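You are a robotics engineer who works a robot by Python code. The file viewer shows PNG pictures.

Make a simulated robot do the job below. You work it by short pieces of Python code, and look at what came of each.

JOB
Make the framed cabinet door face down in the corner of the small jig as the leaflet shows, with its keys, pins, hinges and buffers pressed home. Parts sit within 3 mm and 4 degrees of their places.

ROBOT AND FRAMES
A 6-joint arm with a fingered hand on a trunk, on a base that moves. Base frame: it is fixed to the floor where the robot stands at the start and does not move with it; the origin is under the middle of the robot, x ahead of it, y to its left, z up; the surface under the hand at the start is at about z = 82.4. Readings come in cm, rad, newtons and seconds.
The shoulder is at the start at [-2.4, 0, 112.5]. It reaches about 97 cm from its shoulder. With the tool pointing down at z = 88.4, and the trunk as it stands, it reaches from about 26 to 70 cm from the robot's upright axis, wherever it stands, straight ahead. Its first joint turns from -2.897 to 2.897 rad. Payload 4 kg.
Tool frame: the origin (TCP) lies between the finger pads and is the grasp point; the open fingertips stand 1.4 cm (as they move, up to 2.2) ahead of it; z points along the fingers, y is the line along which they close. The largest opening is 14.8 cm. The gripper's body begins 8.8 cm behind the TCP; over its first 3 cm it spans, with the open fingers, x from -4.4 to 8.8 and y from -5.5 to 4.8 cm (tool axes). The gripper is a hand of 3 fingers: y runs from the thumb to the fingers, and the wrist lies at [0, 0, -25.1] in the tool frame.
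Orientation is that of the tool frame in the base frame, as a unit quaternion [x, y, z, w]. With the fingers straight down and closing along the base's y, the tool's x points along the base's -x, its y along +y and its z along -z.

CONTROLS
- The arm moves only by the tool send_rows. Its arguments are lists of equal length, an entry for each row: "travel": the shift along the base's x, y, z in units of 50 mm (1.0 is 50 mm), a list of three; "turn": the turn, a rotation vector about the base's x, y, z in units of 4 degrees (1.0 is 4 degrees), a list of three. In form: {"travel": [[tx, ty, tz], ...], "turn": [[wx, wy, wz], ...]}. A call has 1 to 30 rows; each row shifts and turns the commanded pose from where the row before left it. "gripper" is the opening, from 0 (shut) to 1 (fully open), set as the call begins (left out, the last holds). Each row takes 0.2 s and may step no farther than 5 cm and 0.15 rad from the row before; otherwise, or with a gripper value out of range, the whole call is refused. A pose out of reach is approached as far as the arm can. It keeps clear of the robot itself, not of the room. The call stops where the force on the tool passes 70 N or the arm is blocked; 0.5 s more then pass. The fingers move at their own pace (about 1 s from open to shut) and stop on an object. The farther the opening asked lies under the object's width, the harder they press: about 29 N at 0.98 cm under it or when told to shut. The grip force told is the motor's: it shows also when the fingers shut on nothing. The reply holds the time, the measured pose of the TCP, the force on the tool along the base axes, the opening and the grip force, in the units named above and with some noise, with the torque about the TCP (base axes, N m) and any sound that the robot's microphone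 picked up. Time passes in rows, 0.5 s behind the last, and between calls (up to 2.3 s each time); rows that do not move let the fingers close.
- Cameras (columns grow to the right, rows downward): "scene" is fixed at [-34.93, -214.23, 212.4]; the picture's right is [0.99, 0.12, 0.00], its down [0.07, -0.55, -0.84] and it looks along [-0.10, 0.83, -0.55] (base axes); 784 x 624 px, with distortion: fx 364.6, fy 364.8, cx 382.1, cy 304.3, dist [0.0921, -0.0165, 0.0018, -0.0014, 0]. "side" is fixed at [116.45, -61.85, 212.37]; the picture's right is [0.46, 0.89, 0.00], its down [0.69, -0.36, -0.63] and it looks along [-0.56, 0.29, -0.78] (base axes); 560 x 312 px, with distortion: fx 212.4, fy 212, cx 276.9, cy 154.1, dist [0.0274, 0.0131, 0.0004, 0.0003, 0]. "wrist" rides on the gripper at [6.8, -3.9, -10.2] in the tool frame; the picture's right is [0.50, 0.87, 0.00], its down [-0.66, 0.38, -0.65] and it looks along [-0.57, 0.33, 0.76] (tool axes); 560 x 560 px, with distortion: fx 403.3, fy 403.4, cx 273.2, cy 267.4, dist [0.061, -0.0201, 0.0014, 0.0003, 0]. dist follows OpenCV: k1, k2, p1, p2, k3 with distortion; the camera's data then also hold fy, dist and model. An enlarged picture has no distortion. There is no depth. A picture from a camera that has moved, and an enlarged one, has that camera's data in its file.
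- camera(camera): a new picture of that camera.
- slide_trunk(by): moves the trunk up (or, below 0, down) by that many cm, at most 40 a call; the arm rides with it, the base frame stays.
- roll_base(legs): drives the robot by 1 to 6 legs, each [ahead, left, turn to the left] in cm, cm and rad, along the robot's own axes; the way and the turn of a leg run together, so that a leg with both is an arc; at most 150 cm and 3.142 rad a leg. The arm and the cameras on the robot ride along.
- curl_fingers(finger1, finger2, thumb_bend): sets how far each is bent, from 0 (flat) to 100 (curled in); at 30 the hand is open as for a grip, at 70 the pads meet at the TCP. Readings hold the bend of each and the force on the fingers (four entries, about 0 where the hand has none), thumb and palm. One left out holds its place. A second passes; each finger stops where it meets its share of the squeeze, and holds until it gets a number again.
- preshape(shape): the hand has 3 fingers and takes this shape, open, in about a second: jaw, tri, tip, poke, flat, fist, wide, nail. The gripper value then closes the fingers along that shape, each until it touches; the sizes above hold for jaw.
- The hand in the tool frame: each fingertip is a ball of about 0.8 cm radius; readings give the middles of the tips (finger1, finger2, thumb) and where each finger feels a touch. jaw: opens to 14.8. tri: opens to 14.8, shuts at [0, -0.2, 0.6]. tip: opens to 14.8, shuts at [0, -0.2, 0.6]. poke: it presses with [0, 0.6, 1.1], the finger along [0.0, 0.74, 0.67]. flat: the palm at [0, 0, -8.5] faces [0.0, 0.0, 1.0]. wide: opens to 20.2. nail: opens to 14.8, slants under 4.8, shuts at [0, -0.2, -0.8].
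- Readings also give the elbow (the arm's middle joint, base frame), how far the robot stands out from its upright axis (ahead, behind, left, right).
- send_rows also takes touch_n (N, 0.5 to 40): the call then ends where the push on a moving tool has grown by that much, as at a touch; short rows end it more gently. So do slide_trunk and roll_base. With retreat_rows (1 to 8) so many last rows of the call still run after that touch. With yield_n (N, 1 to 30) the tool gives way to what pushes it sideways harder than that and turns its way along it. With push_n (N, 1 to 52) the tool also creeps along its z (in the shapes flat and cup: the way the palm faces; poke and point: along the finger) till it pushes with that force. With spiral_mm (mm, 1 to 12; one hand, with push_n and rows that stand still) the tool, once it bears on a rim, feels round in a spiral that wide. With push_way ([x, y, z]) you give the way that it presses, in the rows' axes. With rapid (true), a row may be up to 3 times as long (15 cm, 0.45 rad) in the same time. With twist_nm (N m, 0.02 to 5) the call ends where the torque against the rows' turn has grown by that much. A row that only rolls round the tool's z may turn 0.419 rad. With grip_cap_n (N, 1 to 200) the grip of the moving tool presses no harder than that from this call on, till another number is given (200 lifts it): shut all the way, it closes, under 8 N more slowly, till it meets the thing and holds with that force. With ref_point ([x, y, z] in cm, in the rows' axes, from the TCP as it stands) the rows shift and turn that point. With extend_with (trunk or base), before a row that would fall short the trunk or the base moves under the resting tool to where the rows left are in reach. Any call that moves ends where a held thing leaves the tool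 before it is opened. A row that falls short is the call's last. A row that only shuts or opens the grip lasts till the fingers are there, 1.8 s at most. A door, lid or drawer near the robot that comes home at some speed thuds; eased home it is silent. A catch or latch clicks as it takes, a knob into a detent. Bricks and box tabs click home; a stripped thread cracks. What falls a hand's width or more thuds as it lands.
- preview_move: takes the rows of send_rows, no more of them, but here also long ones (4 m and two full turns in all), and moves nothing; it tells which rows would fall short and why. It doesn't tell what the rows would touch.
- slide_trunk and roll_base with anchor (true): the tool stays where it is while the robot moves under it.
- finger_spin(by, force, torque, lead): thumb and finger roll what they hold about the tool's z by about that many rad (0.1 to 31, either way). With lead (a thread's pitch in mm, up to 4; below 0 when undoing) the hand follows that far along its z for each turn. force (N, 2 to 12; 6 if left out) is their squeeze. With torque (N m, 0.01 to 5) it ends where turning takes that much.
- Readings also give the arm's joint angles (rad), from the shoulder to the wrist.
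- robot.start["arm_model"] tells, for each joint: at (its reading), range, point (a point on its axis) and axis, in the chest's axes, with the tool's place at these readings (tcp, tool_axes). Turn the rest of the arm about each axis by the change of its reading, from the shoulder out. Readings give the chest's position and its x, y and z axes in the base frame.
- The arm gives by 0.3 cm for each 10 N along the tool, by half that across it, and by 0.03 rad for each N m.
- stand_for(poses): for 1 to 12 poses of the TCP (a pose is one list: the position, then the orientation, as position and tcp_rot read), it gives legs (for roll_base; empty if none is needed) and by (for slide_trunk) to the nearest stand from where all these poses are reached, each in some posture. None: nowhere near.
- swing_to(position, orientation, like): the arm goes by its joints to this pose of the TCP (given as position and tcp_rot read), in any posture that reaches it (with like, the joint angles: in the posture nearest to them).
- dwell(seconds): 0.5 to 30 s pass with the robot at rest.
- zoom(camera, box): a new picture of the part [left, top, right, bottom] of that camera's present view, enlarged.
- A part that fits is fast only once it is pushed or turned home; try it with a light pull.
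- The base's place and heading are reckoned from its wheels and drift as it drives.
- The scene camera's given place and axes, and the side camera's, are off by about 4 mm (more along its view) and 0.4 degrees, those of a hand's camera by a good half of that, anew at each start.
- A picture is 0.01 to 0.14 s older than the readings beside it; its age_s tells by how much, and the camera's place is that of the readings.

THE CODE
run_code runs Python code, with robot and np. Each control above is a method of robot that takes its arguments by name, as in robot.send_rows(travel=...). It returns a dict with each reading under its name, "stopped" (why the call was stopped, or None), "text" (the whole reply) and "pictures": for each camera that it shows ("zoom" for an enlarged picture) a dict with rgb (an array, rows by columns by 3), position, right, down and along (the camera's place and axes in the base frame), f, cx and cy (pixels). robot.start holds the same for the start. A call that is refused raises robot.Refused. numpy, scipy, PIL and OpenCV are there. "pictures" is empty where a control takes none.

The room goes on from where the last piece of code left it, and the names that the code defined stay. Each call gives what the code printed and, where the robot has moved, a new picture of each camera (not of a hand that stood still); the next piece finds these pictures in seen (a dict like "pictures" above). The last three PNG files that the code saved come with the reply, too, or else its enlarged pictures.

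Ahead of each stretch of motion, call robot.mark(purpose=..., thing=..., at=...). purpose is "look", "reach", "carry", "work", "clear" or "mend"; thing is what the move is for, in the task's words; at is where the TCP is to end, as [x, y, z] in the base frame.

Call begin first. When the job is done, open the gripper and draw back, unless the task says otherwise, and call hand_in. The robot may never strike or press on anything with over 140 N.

Request:
begin()

```text
The code runs in /workdir/runs/start0.
time_s: 0.0
position: [40.05, -20.74, 109.98]
tcp_rot: [0.0, 1.0, 0.0, 0.0]
force: [1.1, 0.4, 0.4]
ft_torque: [0.02, 0.01, 0.02]
grip_width: 14.79
gripper_force: 0.1
shape: jaw
bend: [30.0, 30.0, 30.0]
finger forces: [0.0, 0.1, 0.1, 0.1, 0.1, 0.0]
fingertips: [[7.1, 4.13, 0.66], [-7.1, 4.08, 0.54], [-0.01, -8.19, 0.67]]
joint angles: [0.489, 0.183, 0.0, 1.738, 0.07, 1.105, -2.087]
elbow: [11.41, -5.04, 146.95]
trunk travel left (down, up): [-27.5, 4.2]
robot x, y, heading: [0.26, 0.24, -0.001]
stands out: [48.3, 27.8, 34.9, 29.9]
chest position: [-5.52, 0.05, 112.98]
chest axes: [[0.9912, 0.0, -0.1322], [0.0, 1.0, 0.0], [0.1322, 0.0, 0.9912]]
at 0 s; pictures: scene, wrist, side
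```

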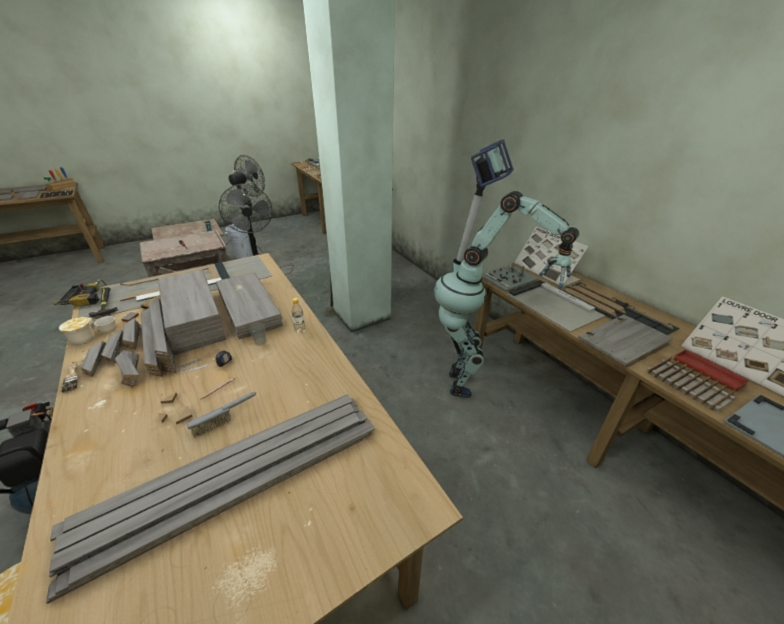

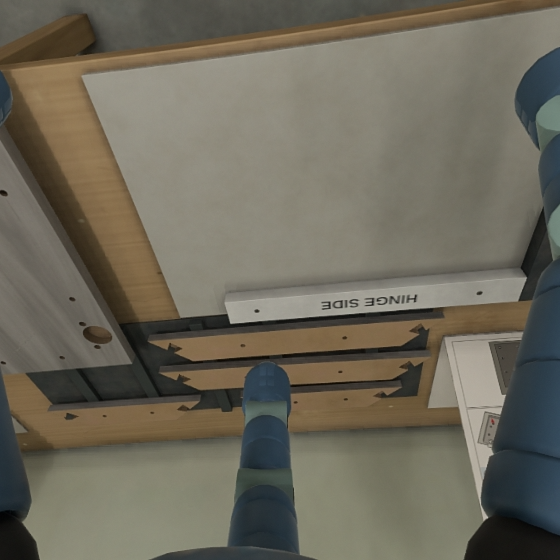

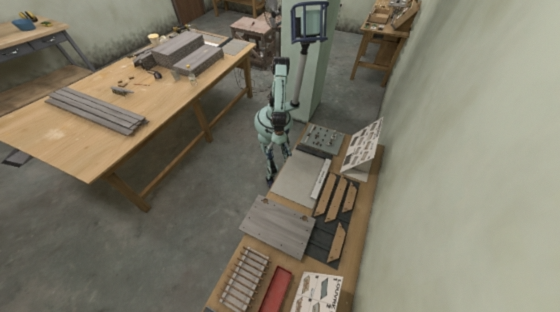

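```python
import json
from PIL import Image
print(robot.start.keys())
print(robot.start['arm_model'])
for k,v in robot.start['pictures'].items():
    print(k,{a:(b if a!='rgb' else b.shape) for a,b in v.items()})
def save(p,name,scale=1):
    im=Image.fromarray(p['rgb'] if isinstance(p,dict) else p)
    if scale!=1: im=im.resize((int(im.width*scale),int(im.height*scale)),Image.LANCZOS)
    im.save(name)
r=robot.zoom(camera='scene',box=[500,210,610,310]); save(r['pictures']['zoom'],'a.png'); print({a:(b if a!='rgb' else b.shape) for a,b in r['pictures']['zoom'].items()})
r=robot.zoom(camera='side',box=[330,110,400,190]); save(r['pictures']['zoom'],'b.png')
r=robot.zoom(camera='side',box=[230,110,390,280]); save(r['pictures']['zoom'],'c.png')
```

```text
dict_keys(['stopped', 'text', 'time_s', 'position', 'tcp_rot', 'force', 'ft_torque', 'grip_width', 'gripper_force', 'shape', 'bend', 'finger forces', 'fingertips', 'joint angles', 'elbow', 'trunk travel left (down, up)', 'robot x, y, heading', 'stands out', 'chest position', 'chest axes', 'pictures', 'arm_model'])
{'at': [0.48852, 0.18239, 0.0, 1.73748, 0.06946, 1.10514, -2.08706], 'range': [[-2.86234, 2.86234], [-1.46608, 2.05949], [0.0, 0.0], [0.03491, 2.56563], [-2.86234, 2.86234], [-2.00713, 2.00713], [-3.00197, 3.00197]], 'point': [[3.0, 0.0, -16.75], [3.0, 0.0, 0.0], [4.8, -0.96, 11.05], [12.3, -4.94, 36.13], [22.62, -10.43, 35.92], [42.12, -20.8, 27.88], [43.05, -20.8, 20.94]], 'axis': [[0.0, 0.0, -1.0], [0.4694, 0.883, 0.0], [0.0, 0.0, 0.0], [0.4694, 0.883, 0.0], [0.8297, -0.4411, -0.3422], [0.4892, 0.8697, 0.0653], [0.1323, 0.0, -0.9912]], 'slides': [False, False, False, False, False, False, False], 'tcp': [45.44, -20.8, 3.03], 'tool_axes': [[-0.9912, -0.0001, -0.1323], [-0.0001, 1.0, 0.0], [0.1323, 0.0, -0.9912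]]}
scene {'position': array([ -34.93, -214.23,  212.4 ]), 'right': array([0.9925, 0.1222, 0.    ]), 'down': array([ 0.0672, -0.5459, -0.8352]), 'along': array([-0.1021,  0.8289, -0.55  ]), 'f': 364.6, 'cx': 382.1, 'cy': 304.3, 'fy': 364.8, 'dist': array([ 0.0921, -0.0165,  0.0018, -0.0014,  0.    ]), 'model': 'radial', 'age_s': 0.116, 'rgb': (624, 784, 3)}
wrist {'position': array([ 33.21, -24.76, 120.19]), 'right': array([-5.011e-01,  8.654e-01, -2.000e-04]), 'down': array([0.6545, 0.3791, 0.6541]), 'along': array([ 0.5662,  0.3277, -0.7564]), 'f': 403.3, 'cx': 273.2, 'cy': 267.4, 'fy': 403.4, 'dist': array([ 0.061 , -0.0201,  0.0014,  0.0003,  0.    ]), 'model': 'radial', 'age_s': 0.123, 'rgb': (560, 560, 3)}
side {'position': array([116.45, -61.85, 212.37]), 'right': array([0.4623, 0.8867, 0.    ]), 'down': array([ 0.6896, -0.3595, -0.6287]), 'along': array([-0.5575,  0.2906, -0.7776]), 'f': 212.4, 'cx': 276.9, 'cy': 154.1, 'fy': 212.0, 'dist': array([0.0274, 0.0131, 0.0004, 0.0003, 0.    ]), 'model': 'radial', 'age_s': 0.092, 'rgb': (312, 560, 3)}
{'position': array([ -34.93, -214.23,  212.4 ]), 'right': array([0.9925, 0.1222, 0.    ]), 'down': array([ 0.0672, -0.5459, -0.8352]), 'along': array([-0.1021,  0.8289, -0.55  ]), 'f': 2325.6, 'cx': -685.7, 'cy': 594.2, 'age_s': 0.116, 'rgb': (630, 784, 3)}
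at 0 s; pictures: a.png, b.png, c.png
```

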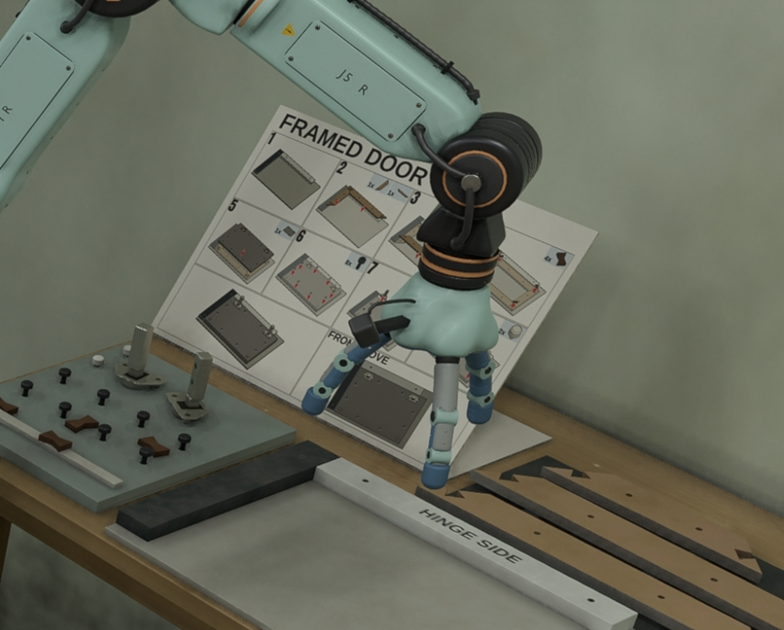

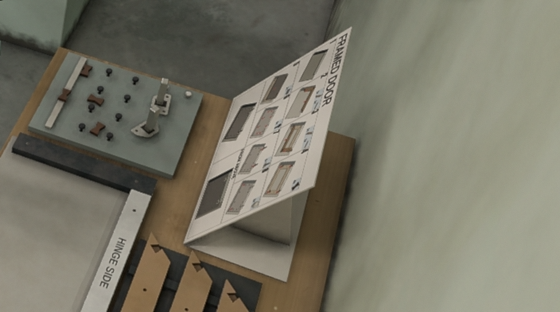

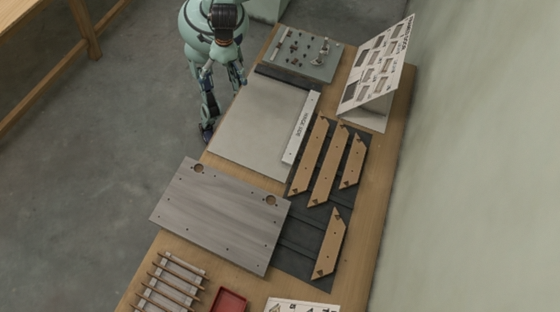

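```python
def Z(cam,box,name=None,scale=1):
    r=robot.zoom(camera=cam,box=box); p=r['pictures']['zoom']
    if name: save(p,name,scale)
    return p
p=Z('scene',[505,220,600,295],'a.png',1.6)
p=Z('side',[335,112,392,182],'b.png',2.5)
p=Z('wrist',[400,310,560,470],'c.png',1.5)
```

```text
at 0 s; pictures: a.png, b.png, c.png
```

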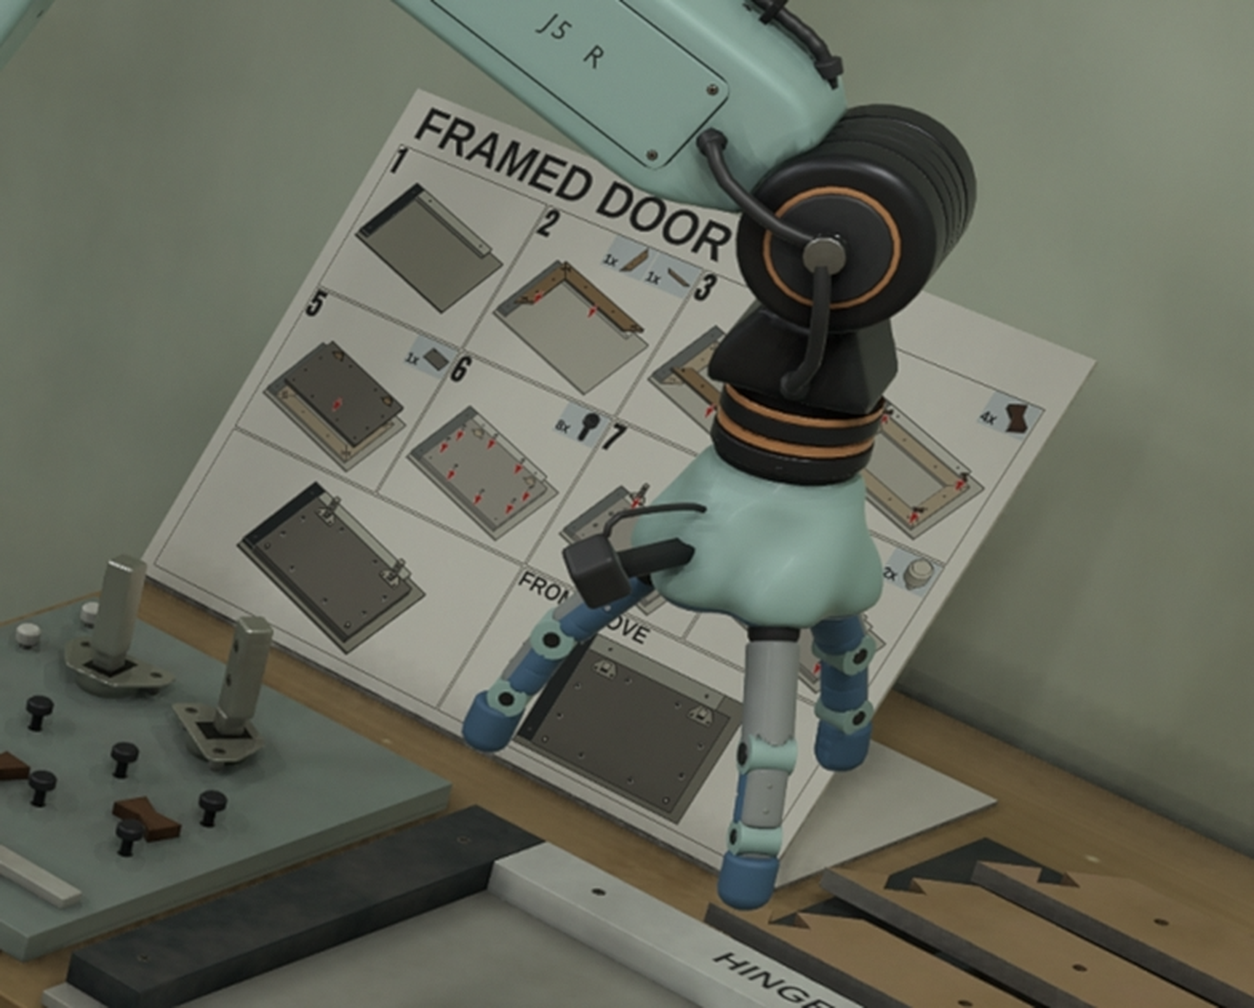

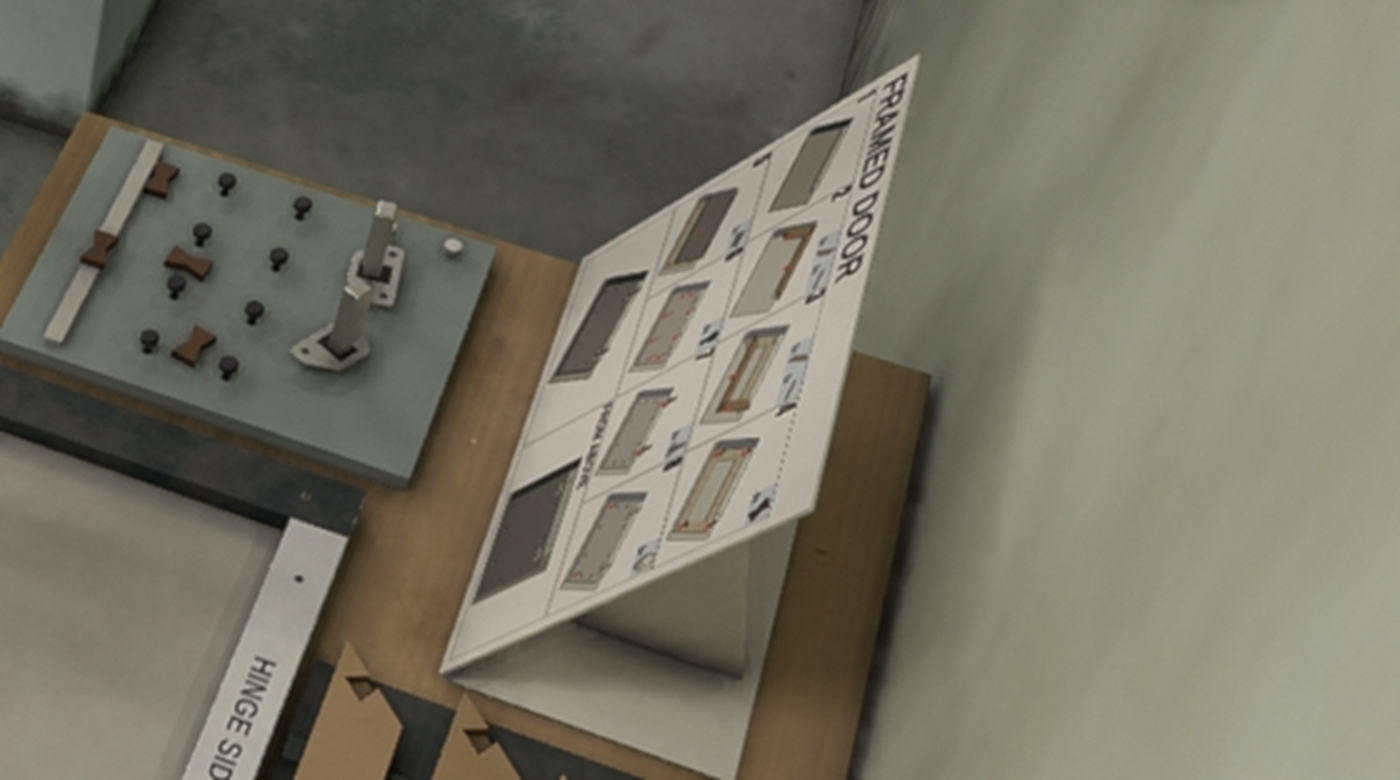

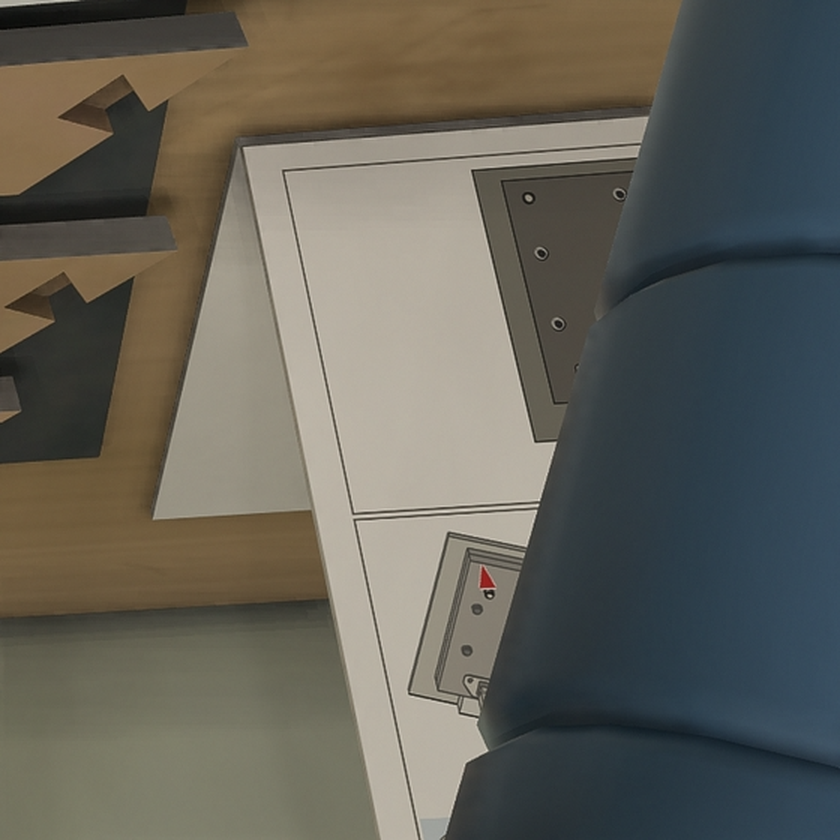

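```python
import cv2
from scipy.spatial.transform import Rotation as Rot
from PIL import ImageDraw
def Kd(p):
    K=np.array([[p['f'],0,p['cx']],[0,p.get('fy',p['f']),p['cy']],[0,0,1.]])
    return K,np.array(p.get('dist',np.zeros(5)),float)
def Rc(p):
    R=np.array([p['right'],p['down'],p['along']],float)
    U,_,Vt=np.linalg.svd(R); return U@Vt
def ray(p,u,v):
    K,d=Kd(p)
    x,y=cv2.undistortPoints(np.array([[[u,v]]],float),K,d)[0,0]
    r=Rc(p).T@np.array([x,y,1.]); return r/np.linalg.norm(r)
def onz(p,u,v,z):
    r=ray(p,u,v); o=np.array(p['position'],float); return o+r*(z-o[2])/r[2]
def proj(p,X):
    X=np.asarray(X,float); sh=X.shape[:-1]
    c=(X.reshape(-1,3)-p['position'])@Rc(p).T
    K,d=Kd(p)
    x=c[:,0]/c[:,2]; y=c[:,1]/c[:,2]; r2=x*x+y*y
    k=1+d[0]*r2+d[1]*r2**2+d[4]*r2**3
    xd=x*k+2*d[2]*x*y+d[3]*(r2+2*x*x); yd=y*k+d[2]*(r2+2*y*y)+2*d[3]*x*y
    uv=np.stack([K[0,0]*xd+K[0,2],K[1,1]*yd+K[1,2]],-1)
    uv[(c[:,2]<=0)|(r2>2.5)]=-1e4
    return uv.reshape(sh+(2,))
def tri(obs):
    A=np.zeros((3,3)); b=np.zeros(3)
    for p,u,v in obs:
        r=ray(p,u,v); M=np.eye(3)-np.outer(r,r); A+=M; b+=M@p['position']
    X=np.linalg.solve(A,b)
    return X,[float(np.linalg.norm(np.cross(X-p['position'],ray(p,u,v)))) for p,u,v in obs]
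def warp(ps,G):
    if isinstance(ps,dict): ps=[ps]
    out=np.zeros(G.shape[:2]+(3,),np.uint8)
    for p in ps:
        uv=proj(p,G).astype(np.float32); h,w=p['rgb'].shape[:2]
        m=(uv[...,0]>=0)&(uv[...,0]<=w-1)&(uv[...,1]>=0)&(uv[...,1]<=h-1)
        im=cv2.remap(p['rgb'],uv[...,0],uv[...,1],cv2.INTER_CUBIC)
        out[m]=im[m]
    return out
def ortho(ps,x0,x1,y0,y1,z,s,name=None,grid=5,gain=1.0):
    # up = +x, left = +y
    H=int((x1-x0)*s); W=int((y1-y0)*s)
    xs=x1-(np.arange(H)+0.5)/s; ys=y1-(np.arange(W)+0.5)/s
    G=np.stack([np.repeat(xs[:,None],W,1),np.repeat(ys[None,:],H,0),np.full((H,W),z)],-1)
    out=warp(ps,G)
    if name:
        im=Image.fromarray(np.clip(out*gain,0,255).astype(np.uint8)); d=ImageDraw.Draw(im,'RGBA')
        if grid:
            for x in np.arange(np.ceil(x0/grid)*grid,x1,grid):
                d.line([(0,(x1-x)*s),(W,(x1-x)*s)],fill=(0,255,255,70)); d.text((2,(x1-x)*s),'%g'%round(x,2),fill=(255,255,0,255))
            for y in np.arange(np.ceil(y0/grid)*grid,y1,grid):
                d.line([((y1-y)*s,0),((y1-y)*s,H)],fill=(0,255,255,70)); d.text(((y1-y)*s+2,2),'%g'%round(y,2),fill=(255,255,0,255))
        im.save(name)
    return out
def tiles(cam,box,tw,th):
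    out=[]
    for v in np.arange(box[1],box[3],th*0.85):
        for u in np.arange(box[0],box[2],tw*0.85):
            out.append(Z(cam,[int(u),int(v),int(u+tw),int(v+th)]))
    return out
side0=tiles('side',[230,110,390,280],93,52)
scene0=tiles('scene',[470,220,690,370],130,104)
wrist0=tiles('wrist',[0,0,420,420],140,140)
print(side0[0]['f'],scene0[0]['f'],wrist0[0]['f'],len(side0),len(scene0),len(wrist0))
ortho(side0,15,95,-75,45,83.4,12,'a.png')
ortho(scene0,15,95,-75,45,83.4,12,'b.png')
ortho([robot.start['pictures']['wrist']]+wrist0,15,95,-75,45,83.4,12,'c.png')
```

```text
1273.0 2224.5 1652.2 12 4 16
at 0 s; pictures: a.png, b.png, c.png
```

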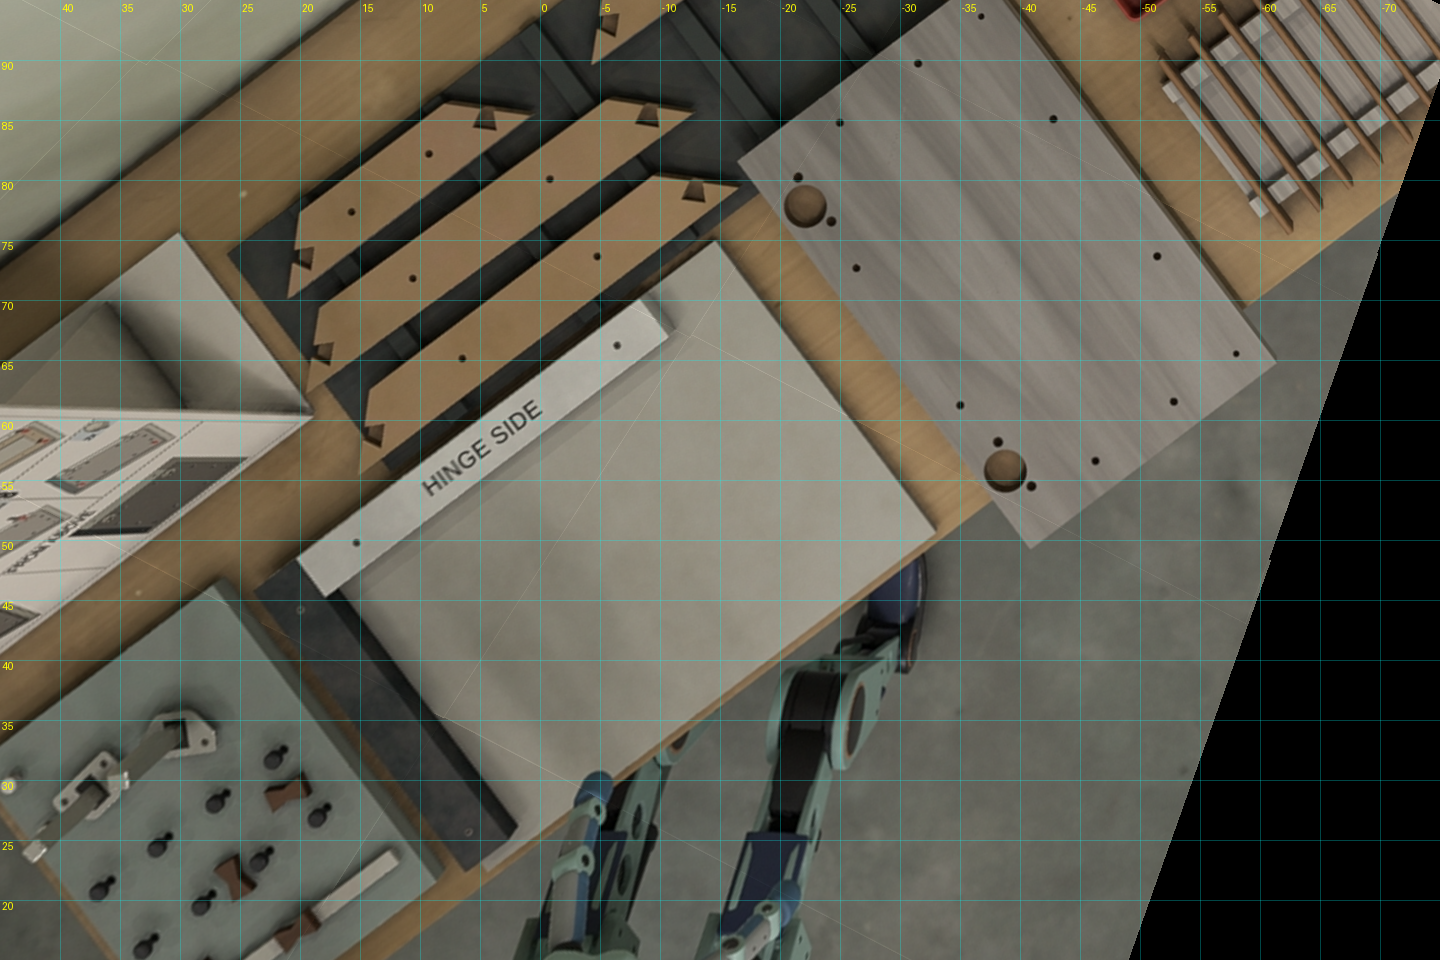

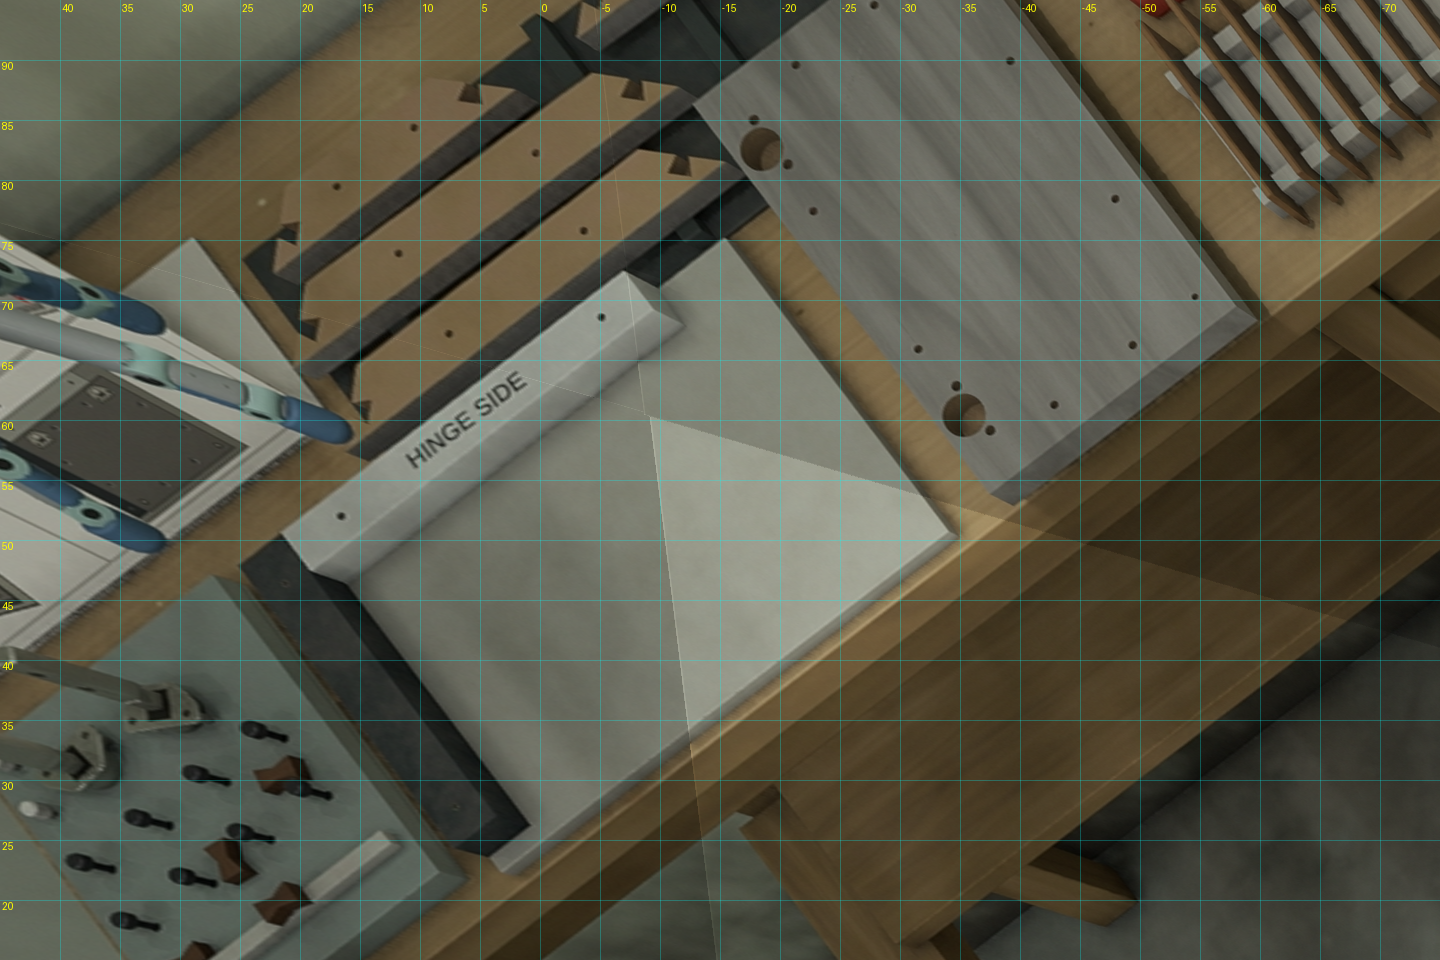

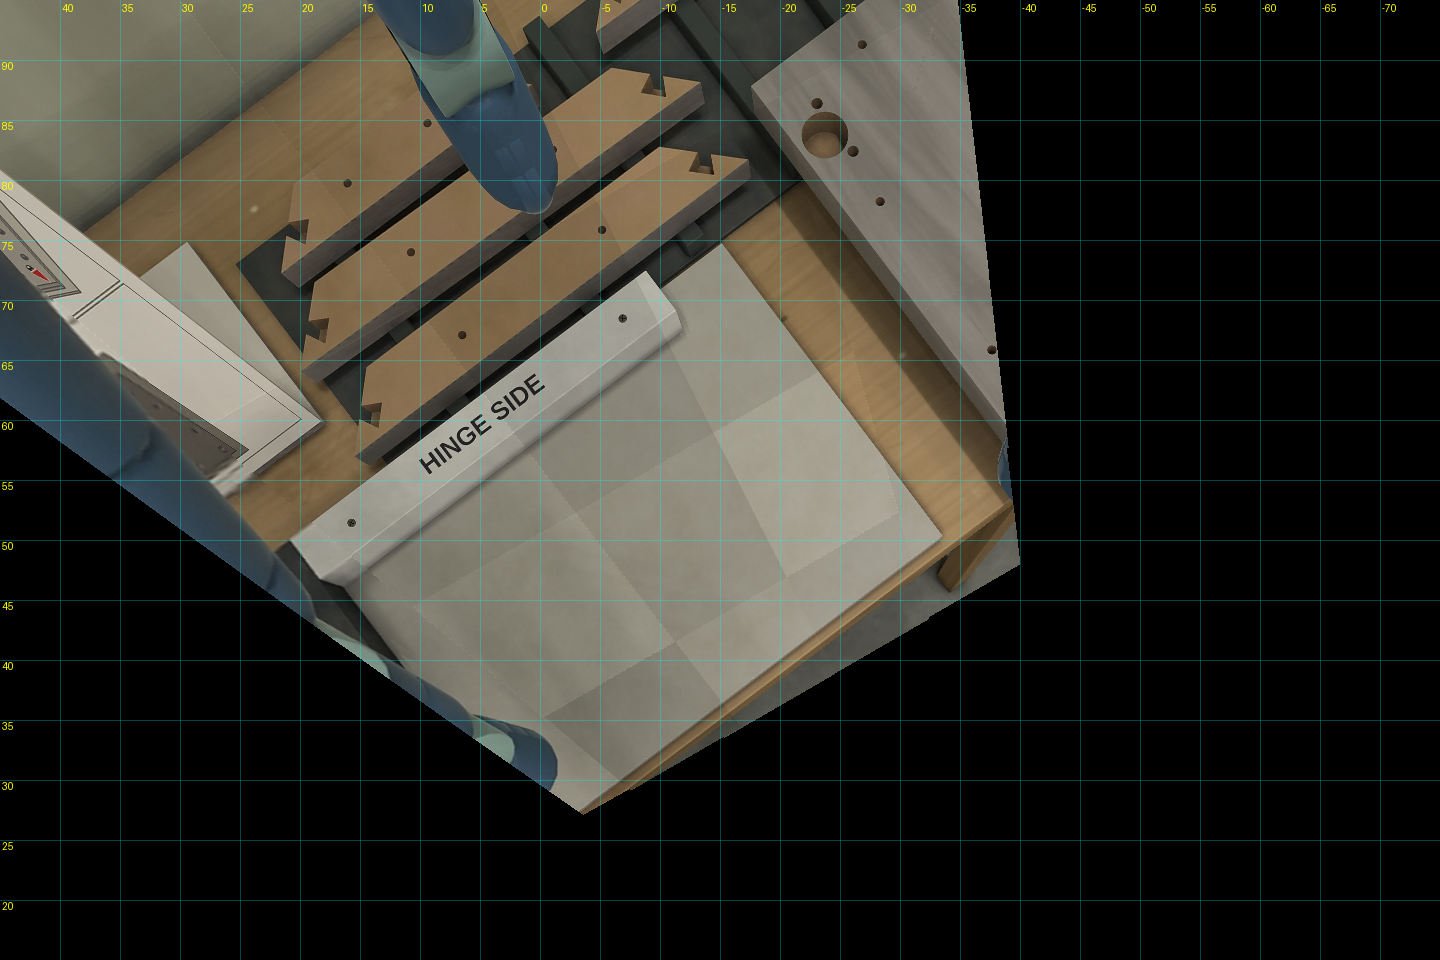

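```python
TH=np.radians(36.8)
def Rz(t): return np.array([[np.cos(t),-np.sin(t),0],[np.sin(t),np.cos(t),0],[0,0,1.]])
def B2W(X): return np.asarray(X,float)@Rz(TH).T
def W2B(X): return np.asarray(X,float)@Rz(TH)
def orthoB(ps,x0,x1,y0,y1,z,s,name=None,grid=5,gain=1.0):
    H=int(round((x1-x0)*s)); W=int(round((y1-y0)*s))
    xs=x1-(np.arange(H)+0.5)/s; ys=y1-(np.arange(W)+0.5)/s
    G=B2W(np.stack([np.repeat(xs[:,None],W,1),np.repeat(ys[None,:],H,0),np.full((H,W),z)],-1))
    out=warp(ps,G)
    im=Image.fromarray(np.clip(out*float(gain),0,255).astype(np.uint8)); d=ImageDraw.Draw(im,'RGBA')
    if grid:
        for x in np.arange(np.ceil(x0/grid)*grid,x1,grid):
            d.line([(0,(x1-x)*s),(W,(x1-x)*s)],fill=(0,255,255,60)); d.text((2,(x1-x)*s),'%g'%round(x,2),fill=(255,255,0,255))
        for y in np.arange(np.ceil(y0/grid)*grid,y1,grid):
            d.line([((y1-y)*s,0),((y1-y)*s,H)],fill=(0,255,255,60)); d.text(((y1-y)*s+2,2),'%g'%round(y,2),fill=(255,255,0,255))
    if name: im.save(name)
    return np.array(im)
orthoB(side0,10,85,-100,25,85.3,12,'a.png')
ps=Z('scene',[505,220,600,295]); pd=Z('side',[335,112,392,182])
# leaflet corners
cs=[(418,90),(1096,361),(778,886),(143,562)]
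cd=[(918,55),(812,512),(441,673),(580,260)]
LC=[]
for a,b in zip(cs,cd):
    X,e=tri([(ps,a[0]/1.6,a[1]/1.6),(pd,b[0]/2.5,b[1]/2.5)]); print(W2B(X).round(1),np.round(e,2)); LC.append(X)
def leaf(p,quad,name,W=1500,H=1060):
    M=cv2.getPerspectiveTransform(np.float32(quad),np.float32([[0,0],[W,0],[W,H],[0,H]]))
    Image.fromarray(cv2.warpPerspective(p['rgb'],M,(W,H),flags=cv2.INTER_CUBIC)).save(name)
leaf(ps,np.array(cs)/1.6,'b.png'); leaf(pd,np.array(cd)/2.5,'c.png')
```

```text
[ 74.3  20.8 108.8] [0.1 0.1]
[ 74.8 -21.  108.8] [0.08 0.08]
[ 59.8 -21.8  83.7] [0.46 0.46]
[59.3 20.1 83.5] [0.04 0.04]
at 0 s; pictures: a.png, b.png, c.png
```

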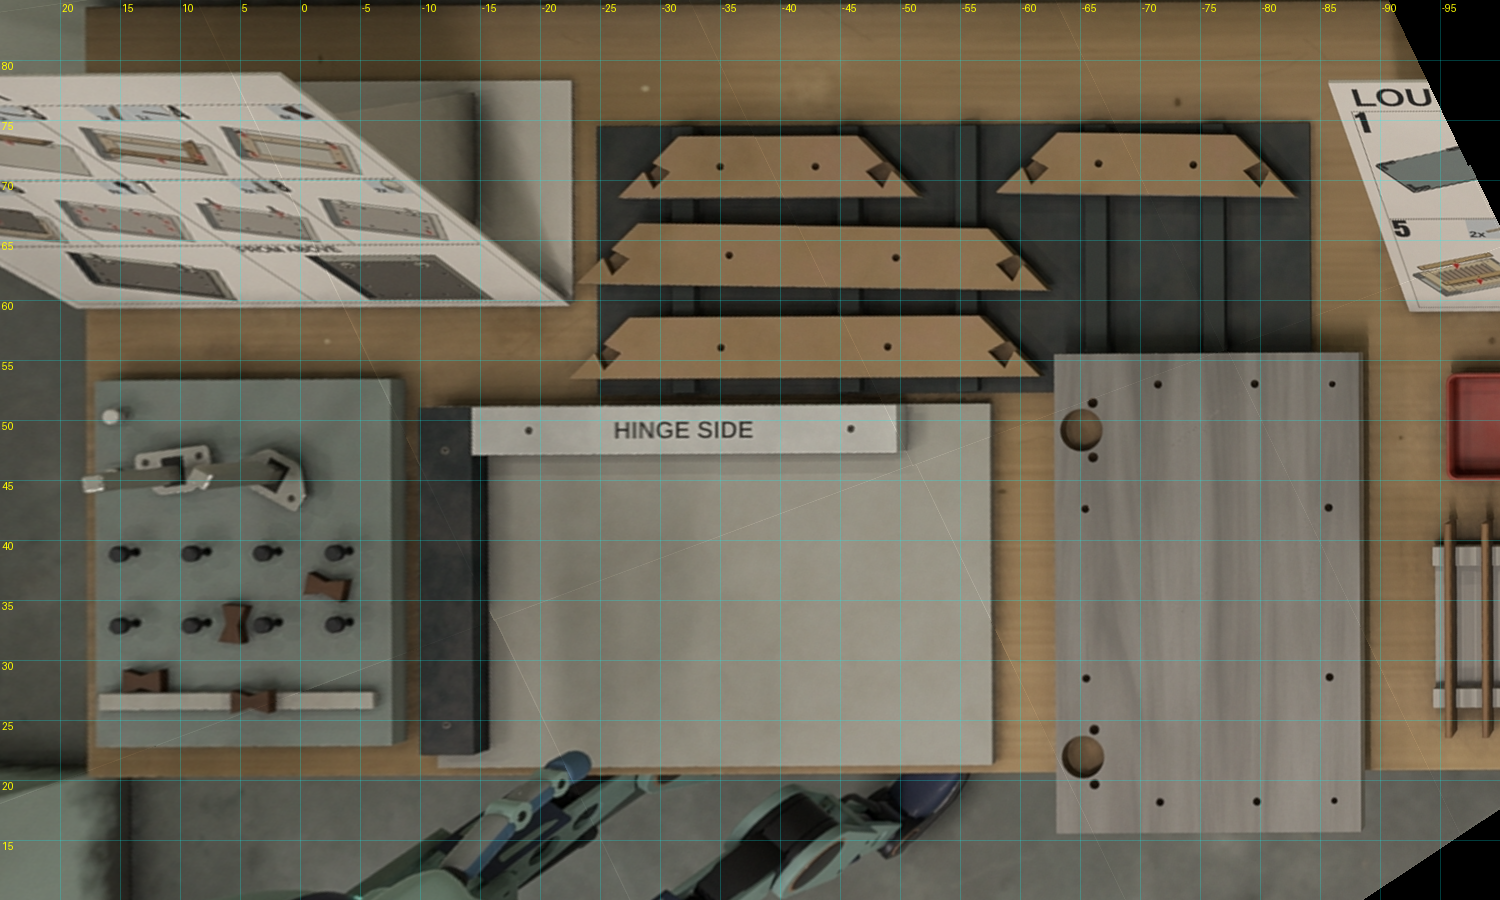

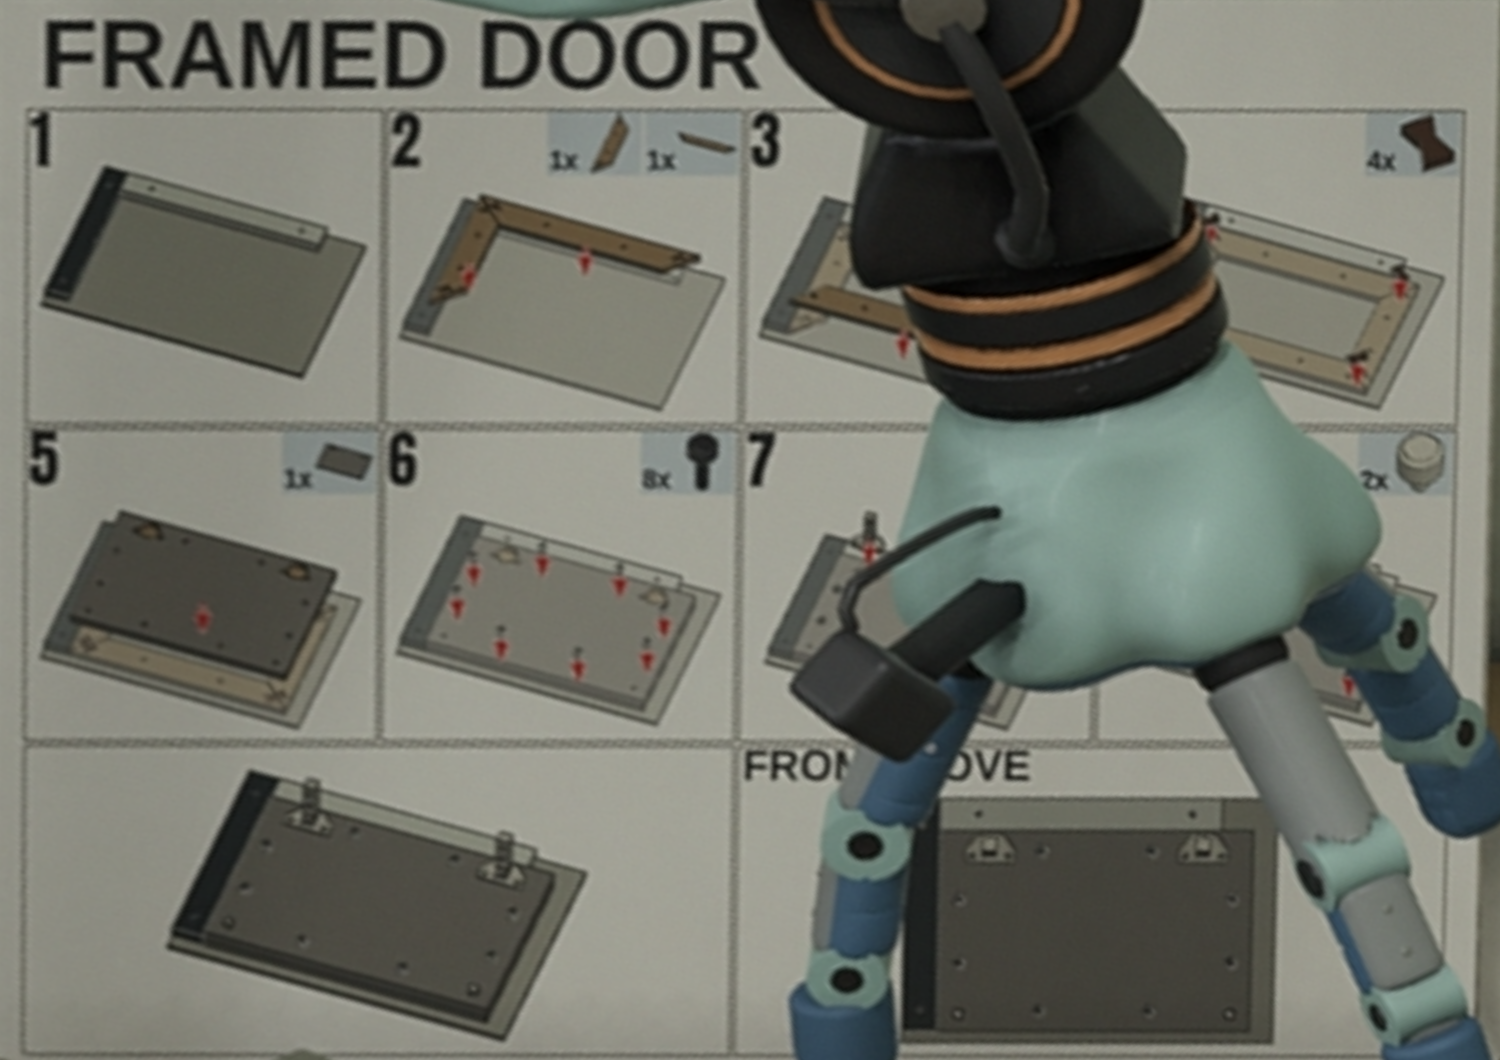

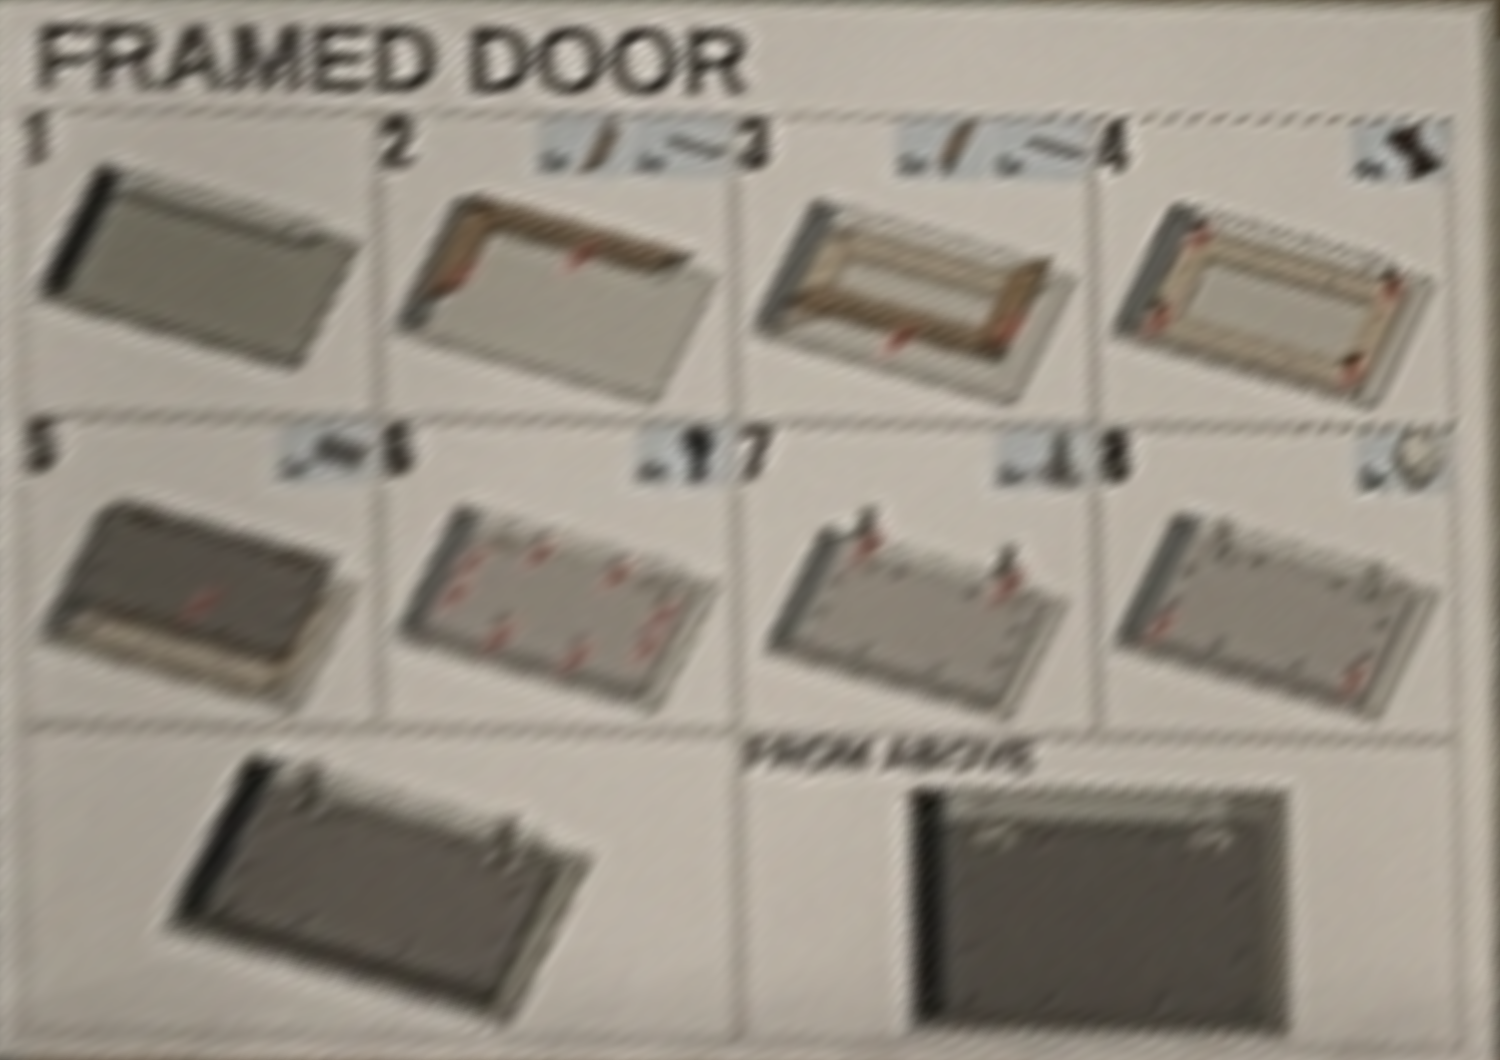

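```python
p1=Z('scene',[478,250,548,305],'a.png',1.6)
p2=Z('scene',[570,305,690,385],'b.png',1.6)
p3=Z('side',[290,115,360,165],'c.png',2.4)
```

```text
at 0 s; pictures: a.png, b.png, c.png
```

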